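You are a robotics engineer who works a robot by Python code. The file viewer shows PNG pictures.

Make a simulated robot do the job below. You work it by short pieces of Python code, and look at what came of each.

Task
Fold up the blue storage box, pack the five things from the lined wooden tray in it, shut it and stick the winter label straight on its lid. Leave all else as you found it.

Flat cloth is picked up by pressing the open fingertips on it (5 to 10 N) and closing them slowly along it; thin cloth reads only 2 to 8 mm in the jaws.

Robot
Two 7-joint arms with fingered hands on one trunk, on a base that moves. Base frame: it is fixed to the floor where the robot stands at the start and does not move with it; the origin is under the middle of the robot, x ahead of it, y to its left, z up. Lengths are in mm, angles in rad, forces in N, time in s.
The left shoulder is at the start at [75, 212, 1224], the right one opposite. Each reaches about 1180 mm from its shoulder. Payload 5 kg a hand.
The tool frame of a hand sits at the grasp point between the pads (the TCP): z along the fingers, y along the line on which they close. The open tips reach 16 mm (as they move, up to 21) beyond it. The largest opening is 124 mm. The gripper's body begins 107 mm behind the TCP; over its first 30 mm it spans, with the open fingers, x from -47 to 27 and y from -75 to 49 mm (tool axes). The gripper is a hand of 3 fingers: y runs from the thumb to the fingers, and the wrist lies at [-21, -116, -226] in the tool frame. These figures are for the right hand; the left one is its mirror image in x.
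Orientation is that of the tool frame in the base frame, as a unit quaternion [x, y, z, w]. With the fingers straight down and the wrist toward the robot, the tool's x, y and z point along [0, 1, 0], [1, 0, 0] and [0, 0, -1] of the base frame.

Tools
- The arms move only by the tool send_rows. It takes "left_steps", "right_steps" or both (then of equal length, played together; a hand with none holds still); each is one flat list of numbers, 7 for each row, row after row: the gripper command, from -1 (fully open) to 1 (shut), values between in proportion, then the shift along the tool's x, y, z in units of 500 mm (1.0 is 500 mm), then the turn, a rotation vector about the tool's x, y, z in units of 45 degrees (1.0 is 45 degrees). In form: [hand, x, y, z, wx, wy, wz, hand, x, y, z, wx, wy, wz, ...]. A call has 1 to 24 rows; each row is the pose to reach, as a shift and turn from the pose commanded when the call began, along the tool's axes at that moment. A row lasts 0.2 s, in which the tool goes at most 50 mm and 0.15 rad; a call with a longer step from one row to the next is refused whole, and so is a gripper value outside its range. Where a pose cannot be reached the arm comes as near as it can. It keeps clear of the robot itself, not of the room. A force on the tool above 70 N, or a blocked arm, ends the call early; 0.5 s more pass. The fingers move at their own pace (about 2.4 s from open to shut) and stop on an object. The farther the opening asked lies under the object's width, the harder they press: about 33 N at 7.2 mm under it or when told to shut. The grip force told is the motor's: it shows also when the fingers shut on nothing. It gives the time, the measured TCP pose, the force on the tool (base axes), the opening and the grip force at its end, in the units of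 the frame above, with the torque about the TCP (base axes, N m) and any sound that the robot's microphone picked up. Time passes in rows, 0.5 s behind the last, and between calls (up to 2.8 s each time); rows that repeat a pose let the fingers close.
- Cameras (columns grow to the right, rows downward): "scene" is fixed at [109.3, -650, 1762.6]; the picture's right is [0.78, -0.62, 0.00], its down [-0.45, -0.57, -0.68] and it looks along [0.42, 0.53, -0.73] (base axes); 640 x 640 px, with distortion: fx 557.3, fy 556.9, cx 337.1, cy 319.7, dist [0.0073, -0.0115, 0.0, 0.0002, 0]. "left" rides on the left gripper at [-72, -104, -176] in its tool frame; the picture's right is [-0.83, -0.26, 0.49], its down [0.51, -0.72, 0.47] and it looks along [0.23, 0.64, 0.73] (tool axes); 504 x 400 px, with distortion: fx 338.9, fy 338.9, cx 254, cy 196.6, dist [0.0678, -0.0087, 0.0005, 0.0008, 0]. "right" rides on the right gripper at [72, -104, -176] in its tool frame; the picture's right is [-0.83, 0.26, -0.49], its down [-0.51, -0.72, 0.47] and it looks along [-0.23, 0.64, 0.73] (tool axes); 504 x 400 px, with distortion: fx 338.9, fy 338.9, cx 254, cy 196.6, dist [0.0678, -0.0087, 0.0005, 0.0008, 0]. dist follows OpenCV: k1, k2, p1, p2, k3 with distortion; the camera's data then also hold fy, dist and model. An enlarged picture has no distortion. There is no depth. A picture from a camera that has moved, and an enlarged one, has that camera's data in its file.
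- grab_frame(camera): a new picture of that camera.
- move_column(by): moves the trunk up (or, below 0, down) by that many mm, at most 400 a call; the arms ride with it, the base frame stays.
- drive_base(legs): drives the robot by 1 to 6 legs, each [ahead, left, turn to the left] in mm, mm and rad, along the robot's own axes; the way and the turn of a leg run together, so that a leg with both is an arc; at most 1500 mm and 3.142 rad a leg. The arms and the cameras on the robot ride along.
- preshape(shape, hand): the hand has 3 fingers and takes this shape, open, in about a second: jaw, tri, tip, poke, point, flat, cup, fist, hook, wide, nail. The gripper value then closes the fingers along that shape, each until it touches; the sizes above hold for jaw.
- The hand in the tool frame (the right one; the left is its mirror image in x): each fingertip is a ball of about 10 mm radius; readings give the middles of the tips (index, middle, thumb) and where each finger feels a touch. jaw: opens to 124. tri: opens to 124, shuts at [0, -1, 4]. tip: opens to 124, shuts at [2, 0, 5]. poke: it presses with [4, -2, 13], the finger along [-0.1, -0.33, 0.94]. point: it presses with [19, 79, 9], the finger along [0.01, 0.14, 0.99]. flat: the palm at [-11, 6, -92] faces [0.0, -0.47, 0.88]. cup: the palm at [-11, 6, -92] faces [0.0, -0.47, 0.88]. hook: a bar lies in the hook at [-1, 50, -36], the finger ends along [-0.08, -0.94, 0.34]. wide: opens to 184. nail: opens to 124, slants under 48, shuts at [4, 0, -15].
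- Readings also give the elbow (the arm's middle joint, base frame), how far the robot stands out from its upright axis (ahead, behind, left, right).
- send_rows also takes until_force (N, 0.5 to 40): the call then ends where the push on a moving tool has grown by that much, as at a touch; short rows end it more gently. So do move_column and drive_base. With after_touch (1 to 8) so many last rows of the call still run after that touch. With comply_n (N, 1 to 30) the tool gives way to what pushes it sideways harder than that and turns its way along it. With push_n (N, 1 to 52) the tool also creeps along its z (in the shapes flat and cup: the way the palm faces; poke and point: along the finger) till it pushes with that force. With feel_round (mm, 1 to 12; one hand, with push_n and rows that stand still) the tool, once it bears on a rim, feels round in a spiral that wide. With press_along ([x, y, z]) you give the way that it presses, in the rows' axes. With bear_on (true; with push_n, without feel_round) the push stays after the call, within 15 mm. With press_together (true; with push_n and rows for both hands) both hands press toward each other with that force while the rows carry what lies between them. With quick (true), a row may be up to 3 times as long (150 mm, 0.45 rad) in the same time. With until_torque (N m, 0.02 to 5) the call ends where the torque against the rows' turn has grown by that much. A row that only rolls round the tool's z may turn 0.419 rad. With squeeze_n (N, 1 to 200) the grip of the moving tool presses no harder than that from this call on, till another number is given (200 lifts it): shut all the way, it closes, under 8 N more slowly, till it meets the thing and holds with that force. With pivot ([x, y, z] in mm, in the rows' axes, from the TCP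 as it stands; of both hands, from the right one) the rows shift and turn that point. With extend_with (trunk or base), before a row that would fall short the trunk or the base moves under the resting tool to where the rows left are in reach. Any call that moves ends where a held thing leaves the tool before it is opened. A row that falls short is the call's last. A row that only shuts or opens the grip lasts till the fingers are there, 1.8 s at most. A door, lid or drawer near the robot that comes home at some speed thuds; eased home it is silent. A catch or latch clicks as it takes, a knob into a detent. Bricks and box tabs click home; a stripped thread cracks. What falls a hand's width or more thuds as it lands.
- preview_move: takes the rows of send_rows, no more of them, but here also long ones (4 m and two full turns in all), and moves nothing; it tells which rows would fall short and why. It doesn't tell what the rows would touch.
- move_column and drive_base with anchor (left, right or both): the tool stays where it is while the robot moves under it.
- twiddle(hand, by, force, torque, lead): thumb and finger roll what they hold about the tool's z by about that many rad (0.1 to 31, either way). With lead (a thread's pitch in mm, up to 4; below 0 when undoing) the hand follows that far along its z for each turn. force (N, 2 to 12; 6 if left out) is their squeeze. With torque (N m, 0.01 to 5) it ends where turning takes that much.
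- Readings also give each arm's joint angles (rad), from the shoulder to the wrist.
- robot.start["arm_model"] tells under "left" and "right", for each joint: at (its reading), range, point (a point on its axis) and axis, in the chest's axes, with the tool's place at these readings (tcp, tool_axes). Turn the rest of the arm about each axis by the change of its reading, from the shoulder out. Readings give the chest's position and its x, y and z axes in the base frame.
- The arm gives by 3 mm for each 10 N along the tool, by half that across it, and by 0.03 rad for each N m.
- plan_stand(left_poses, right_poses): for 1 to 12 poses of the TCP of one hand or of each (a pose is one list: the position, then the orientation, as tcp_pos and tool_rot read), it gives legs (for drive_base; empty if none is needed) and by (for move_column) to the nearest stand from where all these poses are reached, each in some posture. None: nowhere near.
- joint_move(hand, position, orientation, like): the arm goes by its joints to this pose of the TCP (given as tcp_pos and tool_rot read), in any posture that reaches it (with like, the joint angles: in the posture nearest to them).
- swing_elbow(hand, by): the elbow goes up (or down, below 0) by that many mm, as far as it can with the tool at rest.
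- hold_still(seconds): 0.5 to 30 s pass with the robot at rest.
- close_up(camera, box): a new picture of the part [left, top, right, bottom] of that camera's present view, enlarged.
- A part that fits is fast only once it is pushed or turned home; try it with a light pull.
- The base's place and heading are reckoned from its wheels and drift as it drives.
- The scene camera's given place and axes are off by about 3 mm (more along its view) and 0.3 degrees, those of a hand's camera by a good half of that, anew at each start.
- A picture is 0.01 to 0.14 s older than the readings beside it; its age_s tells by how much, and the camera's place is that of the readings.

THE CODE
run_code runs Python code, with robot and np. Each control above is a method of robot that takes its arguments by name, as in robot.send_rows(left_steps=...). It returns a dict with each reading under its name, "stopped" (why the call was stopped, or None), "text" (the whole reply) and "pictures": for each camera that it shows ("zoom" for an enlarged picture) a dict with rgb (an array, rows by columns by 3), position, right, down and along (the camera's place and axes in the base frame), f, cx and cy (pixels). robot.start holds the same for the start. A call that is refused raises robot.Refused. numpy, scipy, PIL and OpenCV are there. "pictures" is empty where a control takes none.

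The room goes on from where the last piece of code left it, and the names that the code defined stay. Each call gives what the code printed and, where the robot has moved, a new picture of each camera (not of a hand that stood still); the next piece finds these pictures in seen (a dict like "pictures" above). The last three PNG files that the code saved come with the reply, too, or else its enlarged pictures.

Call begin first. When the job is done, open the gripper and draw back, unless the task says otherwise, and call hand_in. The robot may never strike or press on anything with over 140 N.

Request:
begin()

```text
The code runs in /workdir/runs/start0.
time_s: 0.0
left_tcp_pos: [687.1, 374.5, 989.7]
left_tool_rot: [0.707, 0.707, -0.001, 0.0]
left_ft_force: [0.3, -0.2, 0.5]
left_torque: [-0.02, -0.02, 0.01]
left_grip_width: 123.7
left_grip_force: 0.1
left_shape: jaw
left_fingertips: [[-9.4, 71.1, 5.0], [15.6, 71.3, 5.2], [0.3, -71.8, 1.9]]
left_joint angles: [0.96, 0.585, 0.059, 2.077, 0.613, -1.845, 0.236]
left_elbow: [284.7, 477.4, 883.2]
right_tcp_pos: [476.8, -543.0, 1000.9]
right_tool_rot: [0.707, 0.707, 0.0, 0.0]
right_ft_force: [-1.4, -0.2, 0.4]
right_torque: [0.0, -0.02, 0.0]
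right_grip_width: 123.5
right_grip_force: 0.1
right_shape: jaw
right_fingertips: [[9.0, 71.3, 4.0], [-15.9, 71.8, 5.4], [-0.2, -72.7, 2.2]]
right_joint angles: [0.059, 0.967, 0.864, 2.272, 1.176, -1.531, 0.202]
right_elbow: [-9.9, -622.5, 988.7]
trunk travel left (down, up): [-419.0, 144.0]
robot x, y, heading: [0.8, -0.1, 0.001]
stands out: [783.0, 264.0, 565.0, 706.0]
chest position: [57.9, 0.3, 1234.0]
chest axes: [[0.8802, 0.0, -0.4746], [0.0, 1.0, 0.0], [0.4746, 0.0, 0.8802]]
at 0 s; pictures: scene, right, left
```

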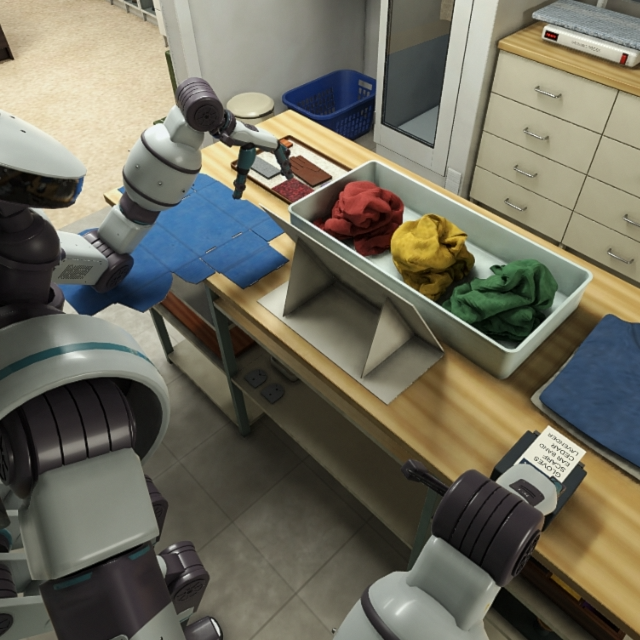

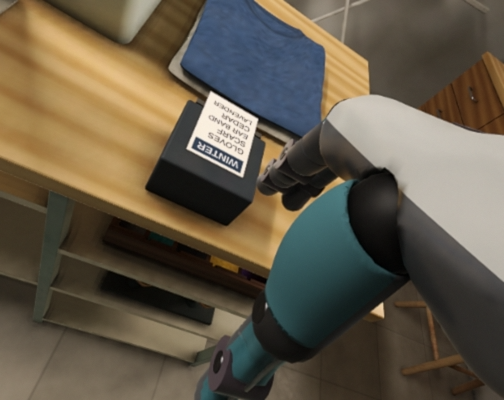

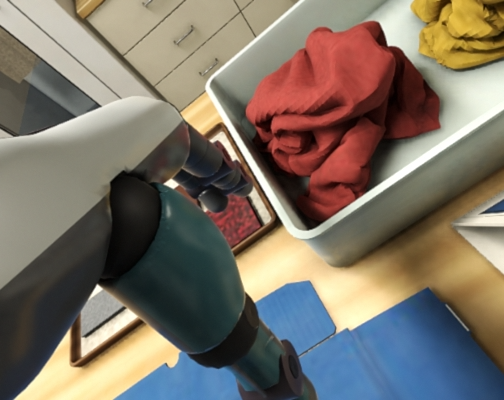

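```python
import numpy as np, cv2
from PIL import Image
print(robot.start.keys())
print(robot.start['arm_model'])
for k,v in robot.start['pictures'].items():
    print(k,{a:b for a,b in v.items() if a!='rgb'})
r=robot.close_up(camera='scene',box=[50,130,330,330])
Image.fromarray(r['pictures']['zoom']['rgb']).save('a.png')
print(r['pictures']['zoom']['rgb'].shape)
r=robot.close_up(camera='scene',box=[220,120,360,220])
Image.fromarray(r['pictures']['zoom']['rgb']).save('b.png')
r=robot.close_up(camera='scene',box=[240,190,460,410])
Image.fromarray(r['pictures']['zoom']['rgb']).save('c.png')
```

```text
dict_keys(['stopped', 'text', 'time_s', 'left_tcp_pos', 'left_tool_rot', 'left_ft_force', 'left_torque', 'left_grip_width', 'left_grip_force', 'left_shape', 'left_fingertips', 'left_joint angles', 'left_elbow', 'right_tcp_pos', 'right_tool_rot', 'right_ft_force', 'right_torque', 'right_grip_width', 'right_grip_force', 'right_shape', 'right_fingertips', 'right_joint angles', 'right_elbow', 'trunk travel left (down, up)', 'robot x, y, heading', 'stands out', 'chest position', 'chest axes', 'pictures', 'arm_model'])
{'left': {'at': [0.95993, 0.58521, 0.05917, 2.07712, 0.61209, -1.84429, 0.23597], 'range': [[-1.15192, 2.96706], [-0.40143, 2.56563], [-2.56563, 2.56563], [0.03491, 2.51327], [-2.86234, 2.86234], [-2.00713, 2.00713], [-3.00197, 3.00197]], 'point': [[20.0, 127.9, 0.0], [20.0, 211.7, 0.0], [118.0, 291.0, -68.6], [366.3, 477.7, -198.7], [417.9, 464.2, -63.0], [461.7, 396.7, 226.3], [511.7, 396.7, 203.3]], 'axis': [[0.0, -1.0, 0.0], [0.5735, 0.0, 0.8192], [-0.6829, -0.5523, 0.4781], [0.4856, -0.8322, -0.2677], [-0.146, 0.2247, -0.9634], [-0.0978, -0.9724, -0.212], [-0.9084, 0.0002, 0.4181]], 'slides': [False, False, False, False, False, False, False], 'tcp': [670.6, 375.3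, 82.6], 'tool_axes': [[0.0, 1.0, -0.0005], [0.8806, 0.0002, 0.4739], [0.4739, -0.0004, -0.8806]]}, 'right': {'at': [0.05952, 0.96621, 0.86411, 2.27259, 1.17653, -1.53083, 0.20246], 'range': [[-1.15192, 2.96706], [-0.40143, 2.56563], [-2.56563, 2.56563], [0.03491, 2.51327], [-2.86234, 2.86234], [-2.00713, 2.00713], [-3.00197, 3.00197]], 'point': [[20.0, -128.0, 0.0], [20.0, -211.7, 0.0], [24.9, -329.8, -81.4], [58.1, -620.9, -247.6], [136.1, -625.0, -124.5], [269.6, -564.7, 137.6], [319.6, -564.7, 114.7]], 'axis': [[0.0, -1.0, 0.0], [-0.9982, 0.0, -0.0596], [0.0339, -0.8227, -0.5674], [-0.7909, -0.3691, 0.488], [0.4447, 0.201, 0.8728], [0.0842, -0.9796, 0.1827], [0.9088, 0.0002, -0.4173]], 'slides': [False, False, False, False, False, False, False], 'tcp': [478.6, -543.3, -5.9], 'tool_axes': [[-0.0003, 1.0, 0.0], [0.8802, 0.0002, 0.4746], [0.4746, 0.0002, -0.8802]]}}
scene {'position': array([ 109.3, -650. , 1762.6]), 'right': array([ 0.7844, -0.6203,  0.    ]), 'down': array([-0.4543, -0.5745, -0.6809]), 'along': array([ 0.4223,  0.5341, -0.7324]), 'f': 557.3, 'cx': 337.1, 'cy': 319.7, 'fy': 556.9, 'dist': array([ 0.0073, -0.0115,  0.    ,  0.0002,  0.    ]), 'model': 'radial', 'age_s': 0.093}
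right {'position': array([ 371.8, -469.5, 1178.1]), 'right': array([ 0.2614, -0.8301,  0.4924]), 'down': array([-0.7213, -0.5071, -0.4719]), 'along': array([ 0.6413, -0.2318, -0.7313]), 'f': 338.9, 'cx': 254.0, 'cy': 196.6, 'fy': 338.9, 'dist': array([ 0.0678, -0.0087,  0.0005,  0.0008,  0.    ]), 'model': 'radial', 'age_s': 0.104}
left {'position': array([ 583.9,  304. , 1164.2]), 'right': array([-0.2619, -0.8299, -0.4926]), 'down': array([-0.7217,  0.5073, -0.471 ]), 'along': array([ 0.6408,  0.2321, -0.7318]), 'f': 338.9, 'cx': 254.0, 'cy': 196.6, 'fy': 338.9, 'dist': array([ 0.0678, -0.0087,  0.0005,  0.0008,  0.    ]), 'model': 'radial', 'age_s': 0.089}
(640, 640, 3)
at 0 s; pictures: a.png, b.png, c.png
```

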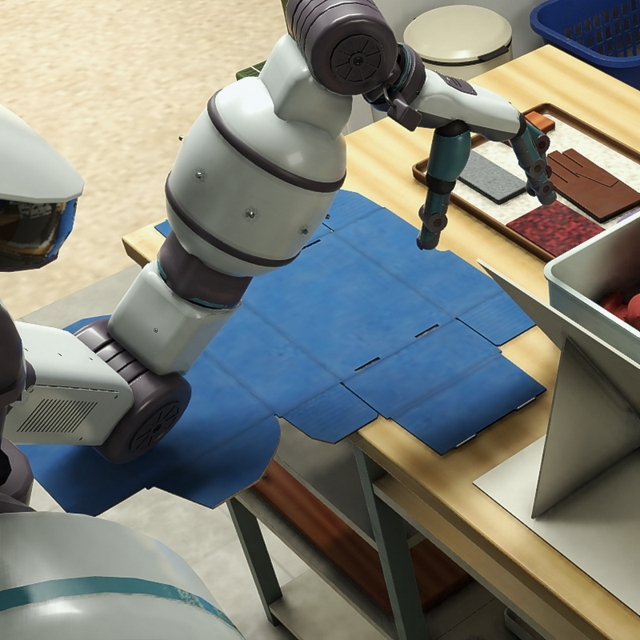

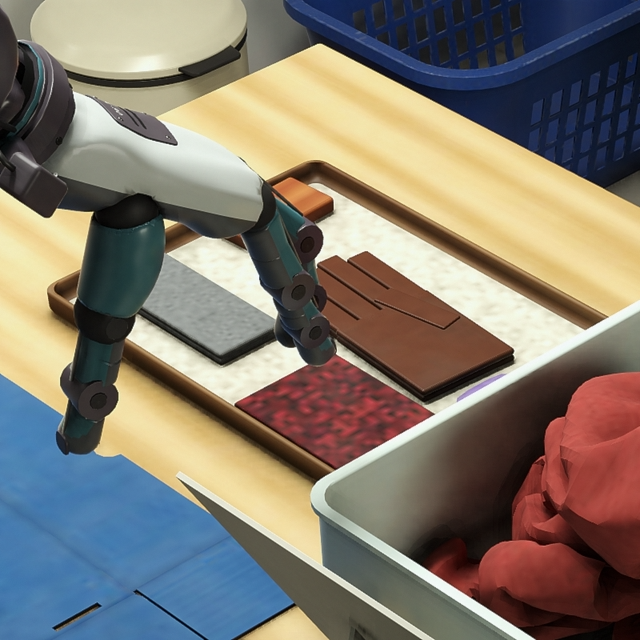

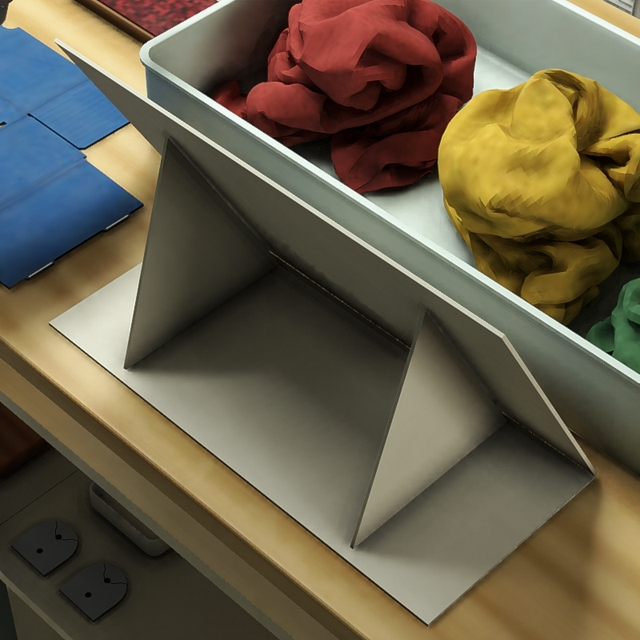

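```python
from scipy.spatial.transform import Rotation as Rot, Slerp
import pickle
np.set_printoptions(precision=2,suppress=True,linewidth=150)
def K_of(p): return np.array([[p['f'],0,p['cx']],[0,p.get('fy',p['f']),p['cy']],[0,0,1.]])
def D_of(p): 
    d=p.get('dist',None)
    return np.zeros(5) if d is None else np.array(d,float)
def Rc(p):
    M=np.array([p['right'],p['down'],p['along']],float)
    u,s,vt=np.linalg.svd(M); return u@vt
def ray(p,uv):
    n=cv2.undistortPoints(np.array([[uv]],float),K_of(p),D_of(p))[0,0]
    d=Rc(p).T@np.array([n[0],n[1],1.]); return np.array(p['position'],float),d/np.linalg.norm(d)
def onz(p,uv,z):
    o,d=ray(p,uv); return o+d*(z-o[2])/d[2]
def proj(p,X):
    X=np.atleast_2d(np.array(X,float)); Xc=(X-np.array(p['position']))@Rc(p).T
    uv,_=cv2.projectPoints(Xc,np.zeros(3),np.zeros(3),K_of(p),D_of(p)); return uv[:,0,:]
def tri(*obs):
    A=np.zeros((3,3));b=np.zeros(3);rs=[]
    for p,uv in obs:
        o,d=ray(p,uv);M=np.eye(3)-np.outer(d,d);A+=M;b+=M@o;rs.append((o,M))
    X=np.linalg.solve(A,b); return X,[round(float(np.linalg.norm(M@(X-o))),1) for o,M in rs]
def ortho(p,z,x0,x1,y0,y1,s=1.5,grid=50):
    # top view: picture up = +x, picture left = +y
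    H=int((x1-x0)*s);W=int((y1-y0)*s)
    xs=x1-(np.arange(H)+.5)/s; ys=y1-(np.arange(W)+.5)/s
    X,Y=np.meshgrid(xs,ys,indexing='ij')
    P=np.stack([X,Y,np.full_like(X,z)],-1).reshape(-1,3)
    Xc=(P-np.array(p['position']))@Rc(p).T
    a=Xc[:,0]/Xc[:,2];b=Xc[:,1]/Xc[:,2];r2=a*a+b*b;k=D_of(p)
    rad=1+k[0]*r2+k[1]*r2**2+k[4]*r2**3
    ad=a*rad+2*k[2]*a*b+k[3]*(r2+2*a*a);bd=b*rad+k[2]*(r2+2*b*b)+2*k[3]*a*b
    K=K_of(p);u=K[0,0]*ad+K[0,2];v=K[1,1]*bd+K[1,2]
    bad=(Xc[:,2]<=0)|(r2>2.5);u[bad]=-10
    im=cv2.remap(p['rgb'],u.reshape(H,W).astype(np.float32),v.reshape(H,W).astype(np.float32),cv2.INTER_CUBIC)
    if grid:
        im=im.copy()
        for x in np.arange(np.ceil(x0/grid)*grid,x1,grid):
            r=int((x1-x)*s); cv2.putText(im,str(int(x)),(0,r-2),0,0.4,(255,255,0),1)
            for y in np.arange(np.ceil(y0/grid)*grid,y1,grid):
                c=int((y1-y)*s); cv2.drawMarker(im,(c,r),(255,255,0),0,6,1)
        for y in np.arange(np.ceil(y0/grid)*grid,y1,grid):
            c=int((y1-y)*s); cv2.putText(im,str(int(y)),(c-12,H-4),0,0.4,(255,255,0),1)
    return im
def save(im,n): Image.fromarray(im).save(n)
S0=robot.start['pictures']
print(tri((S0['scene'],(288,262)),(S0['left'],(429,288))))
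print(tri((S0['scene'],(284,231)),(S0['left'],(309,281))))
print(tri((S0['scene'],(262,208)),(S0['left'],(452,224))))
r=robot.close_up(camera='left',box=[230,180,504,400]); save(r['pictures']['zoom']['rgb'],'a.png')
r=robot.close_up(camera='right',box=[130,70,290,230]); save(r['pictures']['zoom']['rgb'],'b.png')
```

```text
(array([687.34, 286.68, 806.25]), [0.3, 0.3])
(array([743.46, 387.53, 816.73]), [2.1, 2.1])
(array([ 635.76,  277.29, 1011.43]), [10.6, 10.6])
at 0 s; pictures: a.png, b.png
```

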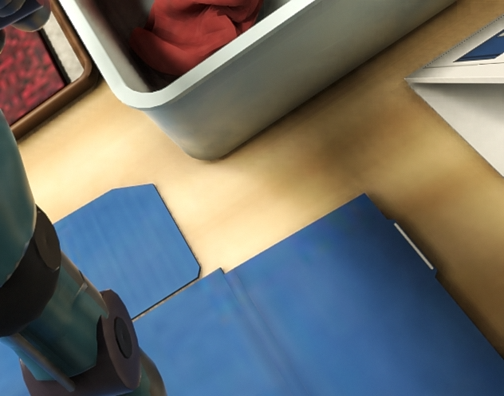

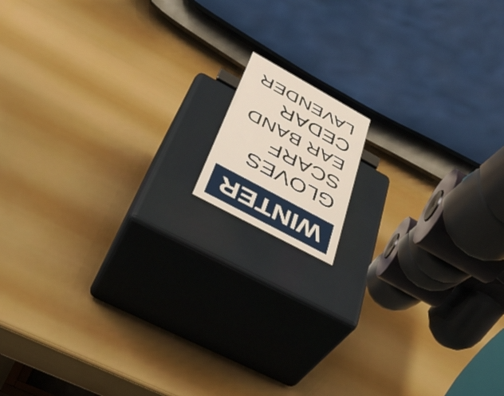

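```python
save(ortho(S0['scene'],806,150,1200,-750,1000,s=0.7,grid=100),'a.png')
save(ortho(S0['scene'],806,150,1050,150,950,s=1.1,grid=50),'b.png')
```

```text
at 0 s; pictures: a.png, b.png
```

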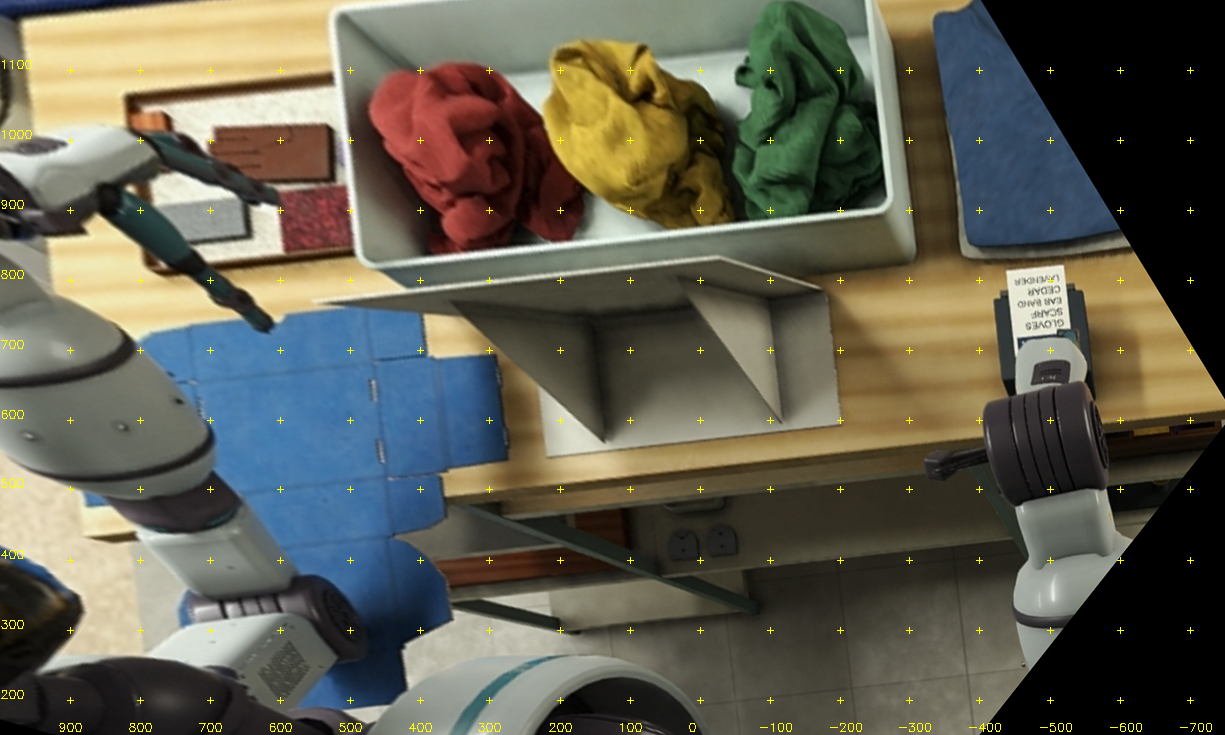

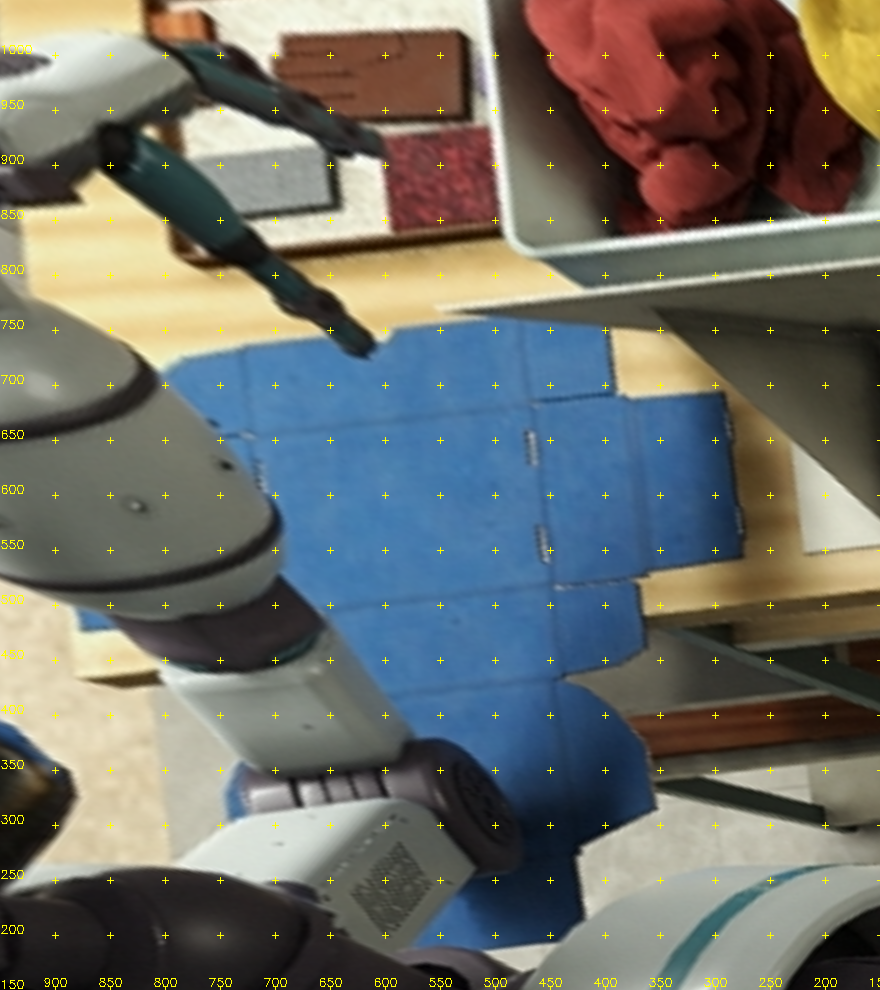

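```python
ST={}
def upd(r):
    for k,v in r.items():
        if k not in('pictures','text'): ST[k]=v
    return r
upd(robot.start)
GR={'left':-1.0,'right':-1.0}
def pose(h): return np.array(ST[h+'_tcp_pos'],float),Rot.from_quat(ST[h+'_tool_rot']).as_matrix()
def brief(r=None,hs=('left','right')):
    if r is not None and r.get('stopped'): print('STOP:',r['stopped'])
    if r is not None:
        for ln in r['text'].split('\n'):
            if any(w in ln.lower() for w in('sound','click','thud','crack','short','touch')): print('  >',ln)
    for h in hs:
        p,R=pose(h)
        print(h,'p',p,'z',R[:,2],'y',R[:,1],'F',ST[h+'_ft_force'],'w',ST[h+'_grip_width'],'gf',ST[h+'_grip_force'],'elb',ST[h+'_elbow'])
def Rzy(z,y):
    z=np.array(z,float);z/=np.linalg.norm(z);y=np.array(y,float);y=y-z*(y@z);y/=np.linalg.norm(y)
    return np.stack([np.cross(y,z),y,z],1)
def Rax(ax,deg): 
    ax=np.array(ax,float);return Rot.from_rotvec(ax/np.linalg.norm(ax)*np.radians(deg)).as_matrix()
def rel_rows(h,poses,grips,base=None):
    p0,R0=base if base is not None else pose(h);out=[]
    for (p,R),g in zip(poses,grips):
        out+= [float(g)]+list(R0.T@(np.array(p)-p0)/500)+list(Rot.from_matrix(R0.T@R).as_rotvec()/(np.pi/4))
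    return [float(v) for v in out]
def interp(a,b,n):
    rv=Rot.from_matrix(a[1].T@b[1]).as_rotvec()
    return [(a[0]+(np.array(b[0])-a[0])*t,a[1]@Rot.from_rotvec(rv*t).as_matrix()) for t in np.arange(1,n+1)/n]
def nsteps(a,b,step,rstep):
    return max(1,int(np.ceil(max(np.linalg.norm(np.array(b[0])-a[0])/step,Rot.from_matrix(a[1].T@b[1]).magnitude()/rstep))))
def prev(h,wps):
    r=robot.preview_move(**{h+'_steps':rel_rows(h,wps,[GR[h]]*len(wps))}); return r['text']
r=upd(robot.move_column(by=120)); print(r['text'])
```

```text
time_s: 2.0
left_tcp_pos: [687.1, 374.8, 1105.5]
left_tool_rot: [0.708, 0.706, -0.001, -0.002]
left_ft_force: [0.8, 0.4, 1.2]
left_torque: [-0.01, 0.01, -0.02]
left_grip_width: 123.8
left_grip_force: 0.0
left_shape: jaw
left_fingertips: [[-9.4, 71.1, 5.0], [16.3, 72.1, 5.4], [0.3, -71.8, 1.9]]
left_joint angles: [0.754, 0.674, -0.094, 1.946, 0.661, -1.703, 0.304]
left_elbow: [247.3, 507.2, 1052.8]
right_tcp_pos: [476.7, -542.8, 1120.3]
right_tool_rot: [0.707, 0.707, 0.0, -0.001]
right_ft_force: [0.5, 0.7, 1.1]
right_torque: [0.0, 0.03, 0.0]
right_grip_width: 123.8
right_grip_force: 0.1
right_shape: jaw
right_fingertips: [[9.0, 71.3, 4.0], [-15.9, 71.8, 5.4], [-0.2, -72.7, 2.2]]
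right_joint angles: [-0.017, 0.965, 0.661, 2.189, 1.093, -1.546, 0.192]
right_elbow: [-6.3, -616.1, 1099.5]
trunk travel left (down, up): [-539.0, 24.0]
robot x, y, heading: [0.8, -0.1, 0.001]
stands out: [783.0, 260.0, 598.0, 703.0]
chest position: [6.0, -0.9, 1360.8]
chest axes: [[0.9764, 0.0, -0.2162], [0.0, 1.0, -0.0001], [0.2162, 0.0001, 0.9764]]
at 2 s; pictures: scene, right, left
```

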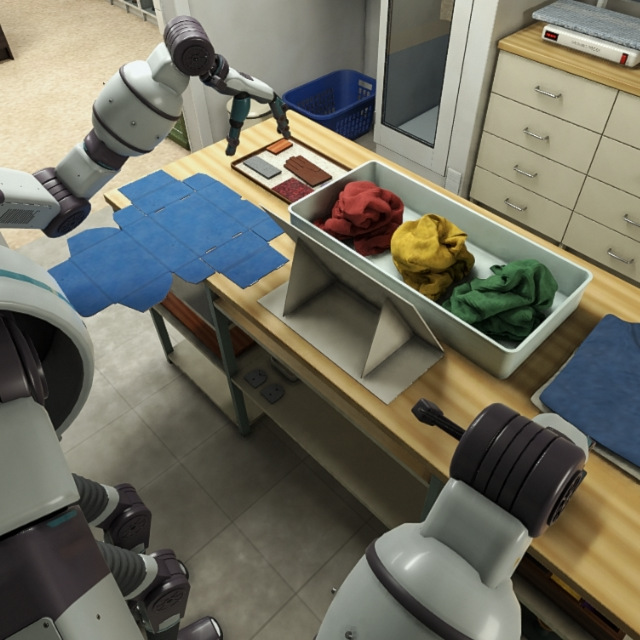

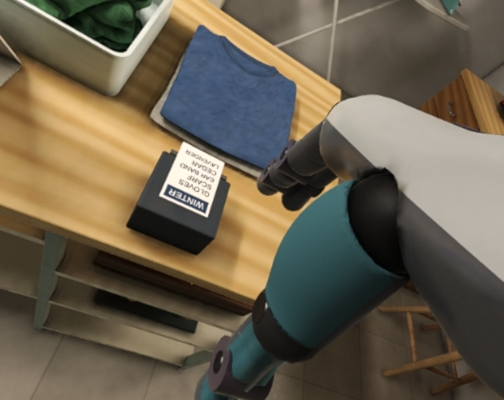

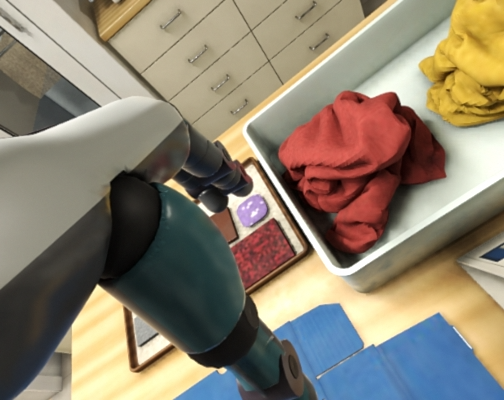

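```python
S1=dict(seen)
z=robot.close_up(camera='scene',box=[40,120,300,380])['pictures']['zoom']; ZB0=z
print({a:b for a,b in z.items() if a!='rgb'})
save(ortho(z,806,150,850,230,950,s=1.4),'a.png')
z=robot.close_up(camera='scene',box=[225,115,355,225])['pictures']['zoom']; ZT0=z
save(z['rgb'],'b.png')
CAMP={'left':np.array([-72,-104,-176.]),'right':np.array([72,-104,-176.])}
CAMR={}
for h in('left','right'):
    p,R=pose(h); c=S1[h]
    CAMR[h]=Rc(c)@R   # rows: right, down, along in tool axes
    print(h,R.T@(c['position']-p),CAMR[h])
def go(h,p=None,R=None,g=None,step=40,rstep=0.13,via=None,show=True,**kw):
    a=pose(h); wps=list(via or [])
    wps.append((a[0] if p is None else np.array(p,float),a[1] if R is None else R))
    if g is not None: GR[h]=g
    P=[];c=a
    for w in wps:
        w=(np.array(w[0],float),w[1]); P+=interp(c,w,nsteps(c,w,step,rstep)); c=w
    return play(h,P,show=show,**kw)
def play(h,P,G=None,show=True,**kw):
    G=G or [GR[h]]*len(P)
    for i in range(0,len(P),24):
        r=upd(getattr(robot,'send_rows')(**{h+'_steps':rel_rows(h,P[i:i+24],G[i:i+24])},**kw))
        GR[h]=G[i:i+24][-1]
        if r['stopped']: break
    if show: brief(r,(h,))
    return r
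# camera over the card
for pos,Rt in [([800,250,1200],Rzy([0,0,-1],[0,-1,0])),([850,100,1150],Rzy([0,0,-1],[-0.3,-1,0])),([850,100,1150],Rzy([0,0,-1],[-0.6,-1,0]))]:
    print(np.array(pos)+Rt@CAMP['left'],Rt@CAMR['left'][2]); print(prev('left',[(pos,Rt)]))
```

```text
{'position': array([ 109.3, -650. , 1762.6]), 'right': array([ 0.78, -0.62,  0.  ]), 'down': array([-0.45, -0.57, -0.68]), 'along': array([ 0.42,  0.53, -0.73]), 'f': 1371.7, 'cx': 730.9, 'cy': 491.5, 'age_s': 0.078}
left [ -71.54 -103.25 -177.06] [[-0.83 -0.26  0.49]
 [ 0.5  -0.72  0.47]
 [ 0.23  0.64  0.73]]
right [  72.95 -102.95 -176.25] [[-0.83  0.26 -0.49]
 [-0.51 -0.72  0.47]
 [-0.23  0.64  0.73]]
[ 728.  354. 1376.] [ 0.23 -0.64 -0.73]
every row is in reach
left fingertips at the last pose, as now bent (base frame): [[791.0, 180.0, 1200.0], [816.0, 179.0, 1199.0], [800.0, 323.0, 1201.0]]
[ 810.92  220.3  1326.  ] [ 0.04 -0.68 -0.73]
every row is in reach
left fingertips at the last pose, as now bent (base frame): [[822.0, 36.0, 1150.0], [845.0, 27.0, 1149.0], [871.0, 170.0, 1152.0]]
[ 841.77  226.22 1326.  ] [-0.13 -0.67 -0.73]
every row is in reach
left fingertips at the last pose, as now bent (base frame): [[806.0, 45.0, 1150.0], [827.0, 31.0, 1149.0], [887.0, 163.0, 1152.0]]
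at 2 s; pictures: scene, a.png, b.png
```

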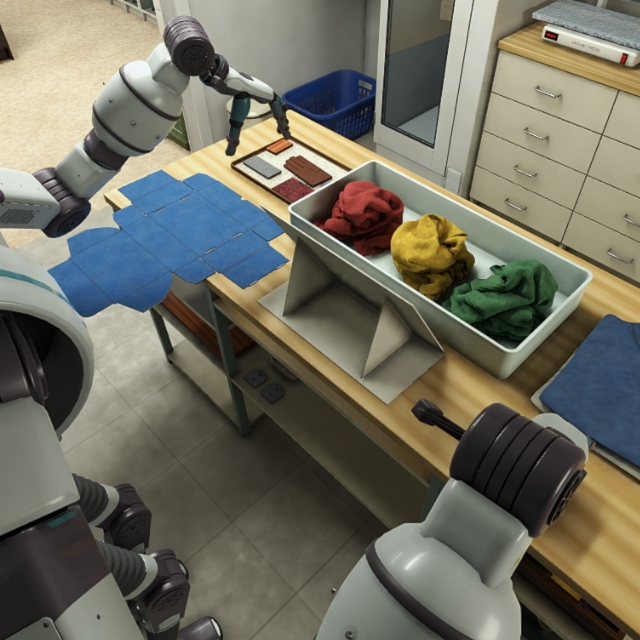

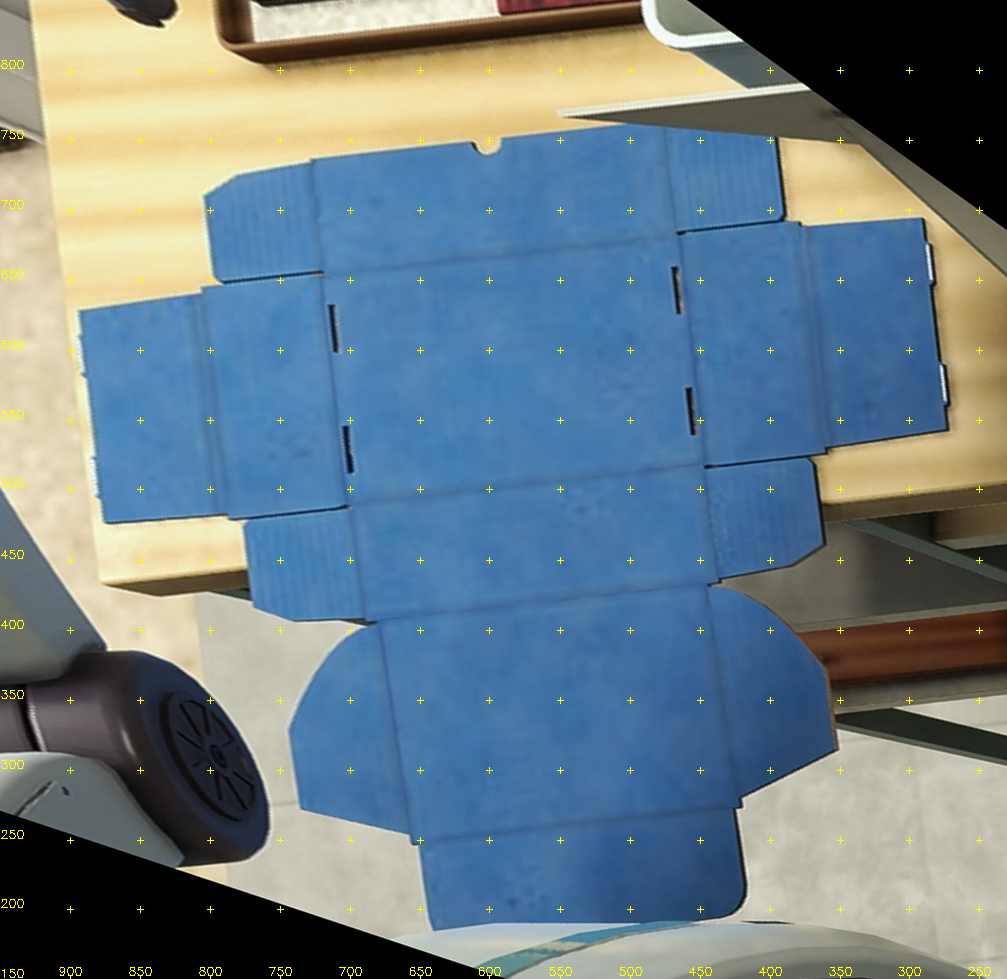

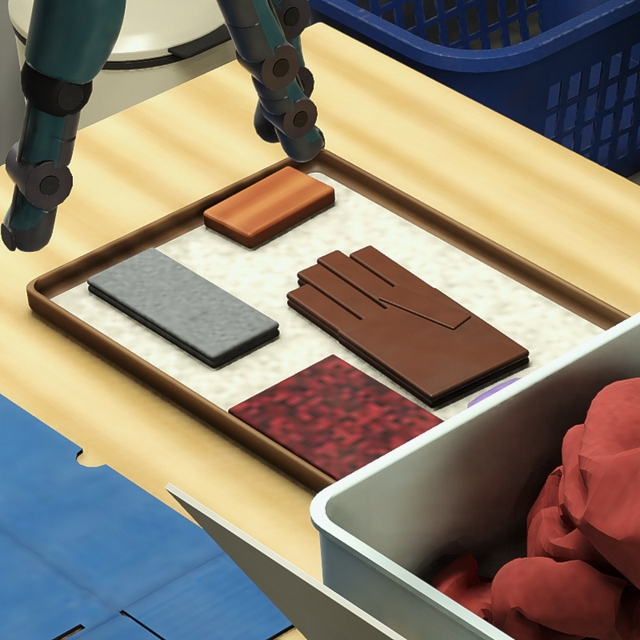

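```python
Rt=Rzy([-0.15,0.15,-1],[-0.6,-1,0])
print(prev('left',[([860,130,1150],Rt)]))
r=go('left',[860,130,1150],Rt,via=[([750,330,1150],pose('left')[1])])
```

```text
left hand would fall short: row 1 (row 1: joint 6 at its end (1 is at the shoulder); short by 20.0 mm and 0.14 rad; the last pose is in reach with the trunk moved by -50.0 mm; with extend_with the robot looks for a place from which the rows are in reach)
left fingertips at the last pose, as now bent (base frame): [[815.0, 76.0, 1148.0], [836.0, 62.0, 1142.0], [897.0, 193.0, 1156.0]]
  > left hand out of reach, approached as far as the arm can: row 19 (row 19: the arm is stretched; short by 5.0 mm and 0.035 rad)
left p [ 850.1  144.7 1154.9] z [-0.15  0.12 -0.98] y [-0.37 -0.93 -0.06] F [-0.3, -0.4, 0.0] w 123.8 gf 0.0 elb [502.0, 206.5, 1376.0]
at 7 s; pictures: scene, left
```

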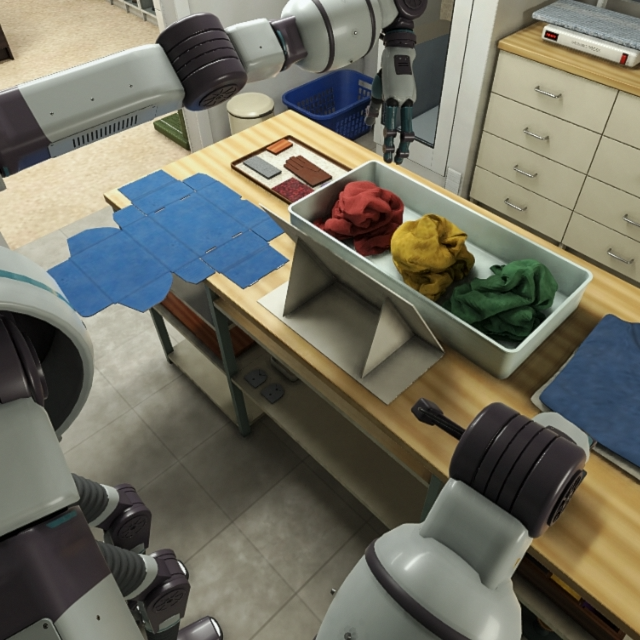

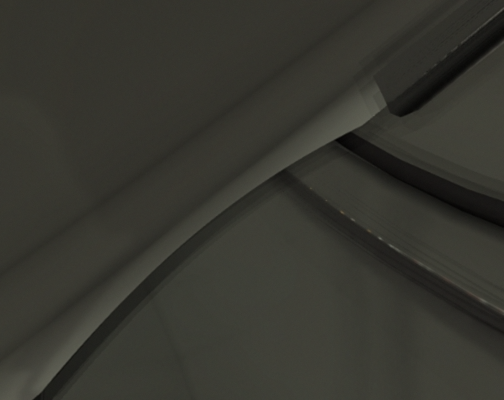

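```python
R0=Rzy([0,0,-1],[1,0,0]); Rt=Rzy([0,0,-1],[-0.2,1,0])
print(prev('left',[([800,100,1150],R0),([800,30,1150],Rt)]))
r=go('left',[800,30,1150],Rt,via=[([800,100,1150],R0)])
```

```text
left hand would fall short: row 2 (row 2: joint 3, 6 at its end (1 is at the shoulder); short by 23.0 mm and 1.449 rad; another posture of the arm reaches the last pose; with extend_with the robot looks for a place from which the rows are in reach)
left fingertips at the last pose, as now bent (base frame): [[795.0, 104.0, 1145.0], [771.0, 100.0, 1144.0], [814.0, -38.0, 1147.0]]
left p [ 799.    29.3 1151.3] z [ 0. -0. -1.] y [-0.2   0.98 -0.  ] F [0.5, 0.5, -1.2] w 123.8 gf 0.2 elb [502.2, 235.0, 1424.2]
at 15 s; pictures: scene, left
```

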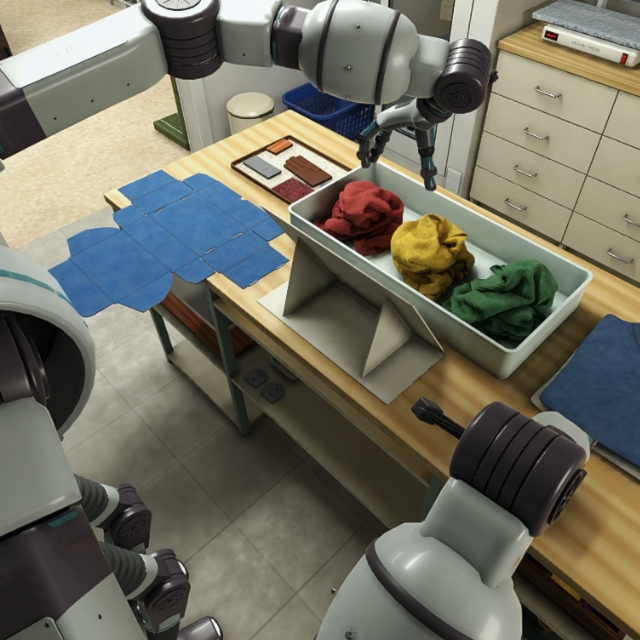

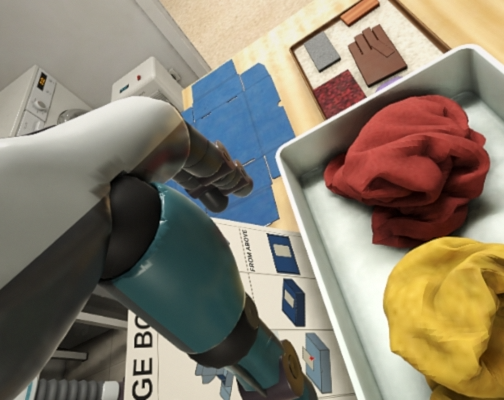

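```python
from scipy.optimize import least_squares
AM=robot.start['arm_model']
def chest(): return np.array(ST['chest position'],float),np.array(ST['chest axes'],float).T
def rodr(a,t):
    Kx=np.array([[0,-a[2],a[1]],[a[2],0,-a[0]],[-a[1],a[0],0]]);return np.eye(3)+np.sin(t)*Kx+(1-np.cos(t))*Kx@Kx
AX={h:[np.array(a)/np.linalg.norm(a) for a in AM[h]['axis']] for h in AM}
def fk(h,q,ch=None,full=False):
    m=AM[h];cp,cR=ch if ch is not None else chest();R=cR.copy();t=cp.copy();pts=[];axs=[]
    for i in range(7):
        P=np.array(m['point'][i]);pts.append(R@P+t);axs.append(R@AX[h][i])
        Ri=rodr(AX[h][i],q[i]-m['at'][i]); t=t+R@(P-Ri@P);R=R@Ri
    p=R@np.array(m['tcp'])+t;Rt=R@np.array(m['tool_axes']).T
    return (p,Rt,np.array(pts),np.array(axs)) if full else (p,Rt)
def ik(h,p,R,q0=None,ch=None,w=0.002,margin=0.04,it=60):
    q=np.array(ST[h+'_joint angles'] if q0 is None else q0,float);lim=np.array(AM[h]['range']);lo=lim[:,0]+margin;hi=lim[:,1]-margin
    q=np.clip(q,lo,hi)
    for k in range(it):
        pp,RR,pts,axs=fk(h,q,ch,True)
        e=np.r_[(p-pp)/300,Rot.from_matrix(R@RR.T).as_rotvec()]
        if np.linalg.norm(e)<1e-3: break
        J=np.vstack([np.cross(axs,pp-pts).T/300,axs.T]);free=np.ones(7,bool)
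        for _ in range(4):
            Jf=J*free;dq=Jf.T@np.linalg.solve(Jf@Jf.T+w*np.eye(6),e)
            b=((q<=lo+1e-6)&(dq<0))|((q>=hi-1e-6)&(dq>0))
            if not b.any(): break
            free&=~b
        dq*=min(1,0.3/max(1e-9,np.abs(dq).max()));q=np.clip(q+dq,lo,hi)
    pp,RR=fk(h,q,ch)
    return q,np.linalg.norm(pp-p),Rot.from_matrix(R@RR.T).magnitude()
for h in AM:
    p,R,pts,axs=fk(h,ST[h+'_joint angles'],full=True);print(h,p,pose(h)[0],ST[h+'_joint angles']);print(pts)
S2=dict(seen)
# card corners
print(tri((S1['scene'],(262,208)),(S2['left'],(133,205))))
def lookpose(h,cam,target,uv,roll):
    d=np.array(target,float)-cam;d/=np.linalg.norm(d)
    v=CAMR[h].T@np.array([(uv[0]-254)/338.9,(uv[1]-196.6)/338.9,1]);v/=np.linalg.norm(v)
    Ra=Rot.align_vectors([d],[v])[0].as_matrix()
    R=Rax(d,roll)@Ra; return np.array(cam)-R@CAMP[h],R
res=[]
for cam in([880,50,1250],[900,50,1200],[850,50,1280]):
  for roll in range(0,360,20):
    p,R=lookpose('left',np.array(cam,float),[715,50,900],(385,190),roll)
    q,e,a=ik('left',p,R)
    if e<2 and a<0.02: print(cam,roll,p,R[:,2],R[:,1],q)
```

```text
left [ 798.29   28.23 1150.8 ] [ 799.    29.3 1151.3] [1.951, 0.12, -1.827, 1.059, 1.518, -2.012, 2.62]
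[[  24.9   128.   1355.59]
 [  24.89  211.8  1355.56]
 [ 165.57  229.02 1378.22]
 [ 499.38  234.66 1422.74]
 [ 614.25  145.27 1414.2 ]
 [ 798.85  -88.62 1376.85]
 [ 792.62  -56.32 1332.73]]
right [ 475.87 -543.37 1122.51] [ 475.6 -542.1 1121.4] [-0.014, 0.967, 0.668, 2.19, 1.096, -1.548, 0.194]
[[  24.93 -127.9  1355.66]
 [  24.94 -211.6  1355.69]
 [   6.06 -329.79 1276.49]
 [  -6.47 -618.21 1102.93]
 [ 120.41 -622.45 1174.61]
 [ 359.07 -564.97 1347.51]
 [ 392.39 -564.94 1303.76]]
(array([ 587.35,  211.21, 1065.63]), [2.6, 2.6])
[880, 50, 1250] 0 [ 797.31  141.08 1071.55] [-0.83  0.1  -0.55] [ 0.55  0.01 -0.83] [ 1.76  0.2  -1.69  0.58  1.7  -1.82  0.32]
[880, 50, 1250] 220 [ 742.28  -18.93 1097.49] [-0.07 -0.41 -0.91] [-0.82  0.54 -0.18] [ 2.12  0.06 -2.4   0.99  2.67 -1.65  2.96]
[880, 50, 1250] 240 [ 724.2     5.59 1106.02] [-0.21 -0.5  -0.84] [-0.62  0.73 -0.28] [ 1.83  0.29 -1.69  1.09  2.04 -1.92  2.89]
[880, 50, 1250] 260 [ 714.8    35.47 1110.45] [-0.37 -0.53 -0.76] [-0.37  0.84 -0.4 ] [ 1.81  0.35 -1.63  1.14  1.95 -1.97  2.53]
[880, 50, 1250] 280 [ 715.21   67.1  1110.26] [-0.53 -0.49 -0.69] [-0.1   0.85 -0.52] [ 1.81  0.38 -1.65  1.13  1.88 -1.97  2.12]
[880, 50, 1250] 300 [ 725.38   96.66 1105.46] [-0.68 -0.4  -0.62] [ 0.16  0.75 -0.64] [ 1.8   0.39 -1.66  1.08  1.81 -1.95  1.69]
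[880, 50, 1250] 320 [ 744.08  120.6  1096.64] [-0.78 -0.25 -0.57] [ 0.36  0.56 -0.74] [ 1.8   0.37 -1.68  0.98  1.76 -1.91  1.24]
[880, 50, 1250] 340 [ 769.07  136.03 1084.87] [-0.83 -0.08 -0.55] [ 0.5   0.31 -0.81] [ 1.78  0.31 -1.69  0.82  1.72 -1.86  0.79]
[900, 50, 1200] 0 [ 782.82  139.6  1041.2 ] [-0.89  0.   -0.45] [ 0.44  0.18 -0.88] [ 1.7   0.11 -1.72  0.41  1.7  -1.91  0.41]
[900, 50, 1200] 240 [ 737.7    -9.   1069.03] [-0.22 -0.45 -0.86] [-0.76  0.63 -0.14] [ 1.83  0.16 -1.87  0.87  2.22 -1.93  2.96]
[900, 50, 1200] 260 [ 724.09   18.3  1077.42] [-0.37 -0.52 -0.77] [-0.55  0.79 -0.27] [ 1.82  0.24 -1.8   0.96  2.12 -1.96  2.62]
[900, 50, 1200] 280 [ 719.24   49.41 1080.41] [-0.52 -0.52 -0.68] [-0.3   0.86 -0.42] [ 1.83  0.29 -1.81  0.98  2.06 -1.97  2.23]
[900, 50, 1200] 300 [ 723.75   80.6  1077.63] [-0.67 -0.45 -0.59] [-0.05  0.81 -0.58] [ 1.81  0.31 -1.8   0.96  1.97 -1.97  1.82]
[900, 50, 1200] 320 [ 737.06  108.1  1069.42] [-0.79 -0.34 -0.51] [ 0.18  0.68 -0.72] [ 1.77  0.3  -1.75  0.86  1.85 -1.97  1.39]
[900, 50, 1200] 340 [ 757.57  128.59 1056.77] [-0.87 -0.18 -0.47] [ 0.35  0.46 -0.82] [ 1.73  0.25 -1.7   0.7   1.75 -1.95  0.93]
[850, 50, 1280] 0 [ 802.89  138.89 1088.02] [-0.74  0.21 -0.64] [ 0.62 -0.16 -0.77] [ 1.79  0.26 -1.69  0.75  1.7  -1.72  0.22]
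[850, 50, 1280] 20 [ 830.41  126.73 1078.25] [-0.65  0.36 -0.67] [ 0.52 -0.44 -0.73] [ 1.77  0.13 -1.67  0.5   1.71 -1.7  -0.24]
[850, 50, 1280] 220 [ 715.98   -5.32 1118.9 ] [-0.06 -0.47 -0.88] [-0.68  0.66 -0.31] [ 2.1   0.25 -2.13  1.23  2.36 -1.61  2.96]
[850, 50, 1280] 240 [ 702.26   22.76 1123.77] [-0.22 -0.52 -0.82] [-0.44  0.81 -0.39] [ 1.82  0.39 -1.61  1.29  1.93 -1.9   2.77]
[850, 50, 1280] 260 [ 698.42   54.13 1125.14] [-0.4  -0.51 -0.76] [-0.16  0.86 -0.49] [ 1.82  0.44 -1.6   1.3   1.86 -1.92  2.38]
[850, 50, 1280] 280 [ 704.92   85.01 1122.83] [-0.55 -0.44 -0.71] [ 0.11  0.8  -0.59] [ 1.83  0.47 -1.64  1.28  1.81 -1.9   1.96]
[850, 50, 1280] 300 [ 720.98  111.66 1117.12] [-0.68 -0.32 -0.66] [ 0.35  0.65 -0.67] [ 1.84  0.46 -1.66  1.2   1.76 -1.86  1.52]
[850, 50, 1280] 320 [ 744.66  130.87 1108.71] [-0.76 -0.15 -0.63] [ 0.53  0.42 -0.74] [ 1.83  0.43 -1.68  1.09  1.72 -1.81  1.09]
[850, 50, 1280] 340 [ 773.11  140.33 1098.6 ] [-0.78  0.03 -0.63] [ 0.62  0.14 -0.77] [ 1.81  0.36 -1.69  0.94  1.7  -1.76  0.65]
at 15 s; pictures: none, as the robot has not moved
```

```python
p,R=lookpose('left',np.array([870,50,1280.]),[690,50,930],(385,190),260)
print(p,R[:,2],ik('left',p,R))
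r=go('left',p,R)
S3=dict(seen)
z=robot.close_up(camera='left',box=[200,0,504,400])['pictures']['zoom']; save(z['rgb'],'a.png')
```

```text
[ 701.08   29.75 1145.72] [-0.37 -0.52 -0.77] (array([ 1.9 ,  0.35, -1.73,  1.16,  2.09, -1.96,  2.61]), np.float64(0.16240771572226118), 8.814154758649806e-05)
left p [ 700.1   30.2 1144.7] z [-0.38 -0.52 -0.77] y [-0.43  0.83 -0.36] F [0.1, -0.4, 0.8] w 123.8 gf 0.2 elb [482.1, 328.9, 1442.0]
at 17 s; pictures: scene, left, a.png
```

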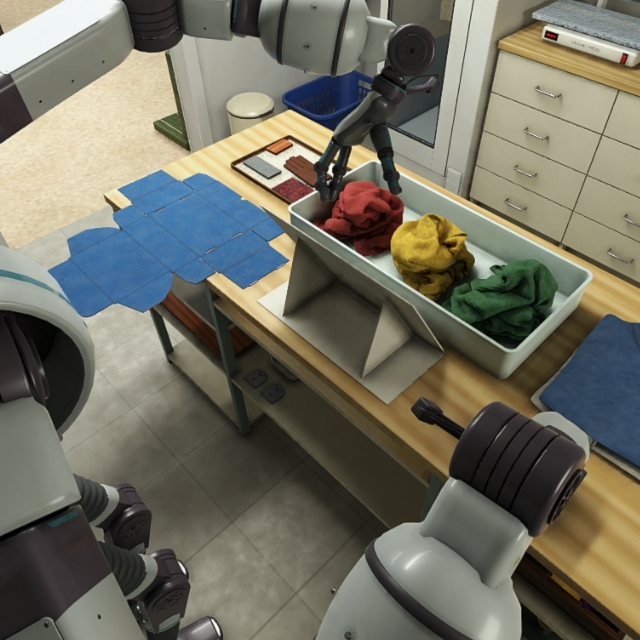

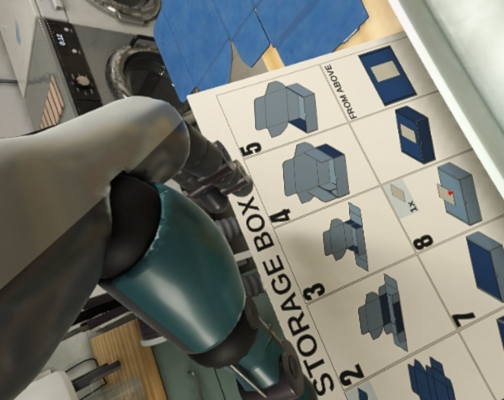

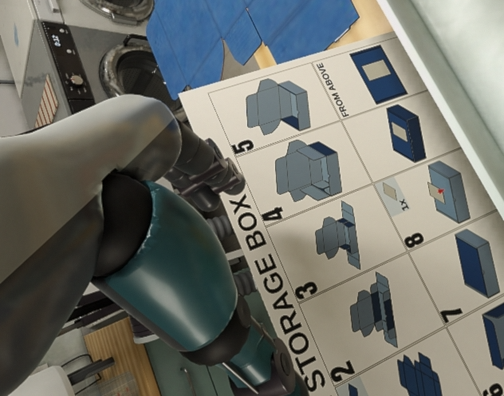

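```python
def zoom(cam,box): return robot.close_up(camera=cam,box=[int(b) for b in box])['pictures']['zoom']
def plane_view(ps,O,U,V,w,h,s):
    H=int(h*s);W=int(w*s)
    a,b=np.meshgrid((np.arange(W)+.5)/s,(np.arange(H)+.5)/s)
    P=O+a[...,None]*U+b[...,None]*V; out=np.zeros((H,W,3),np.uint8)
    for p in ps:
        uv=proj(p,P.reshape(-1,3)).reshape(H,W,2).astype(np.float32)
        im=cv2.remap(p['rgb'],uv[...,0],uv[...,1],cv2.INTER_CUBIC)
        hh,ww=p['rgb'].shape[:2]
        ok=(uv[...,0]>1)&(uv[...,0]<ww-2)&(uv[...,1]>1)&(uv[...,1]<hh-2)
        out[ok]=im[ok]
    return out
c1,e=tri((S1['scene'],(262,208)),(S3['left'],(187,95)));print(c1,e)
ex=np.array([np.cos(0.1),np.sin(0.1),0]);ey=np.array([-np.sin(0.1),np.cos(0.1),0])
cb=onz(S1['scene'],(444,354),808); ct=onz(S1['scene'],(413,304),c1[2]);print(cb,ct)
U=(c1-ct)/np.linalg.norm(c1-ct);V=cb-ct;V-=U*(V@U);print(np.linalg.norm(V),np.linalg.norm(c1-ct));V/=np.linalg.norm(V)
zs=[S3['left']]+[zoom('left',[u,v,u+126,v+100]) for u in(200,290,378) for v in(20,110,200,300)]
CARD=(ct,U,V);CZ=zs
save(plane_view(zs,ct-10*U,U,V,450,330,3),'a.png')
```

```text
[ 660.42  355.61 1017.41] [57.2, 57.2]
[ 780.88 -181.8   808.  ] [ 675.53 -163.29 1017.41]
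234.14986402450316 519.1182302809873
at 17 s; pictures: a.png
```

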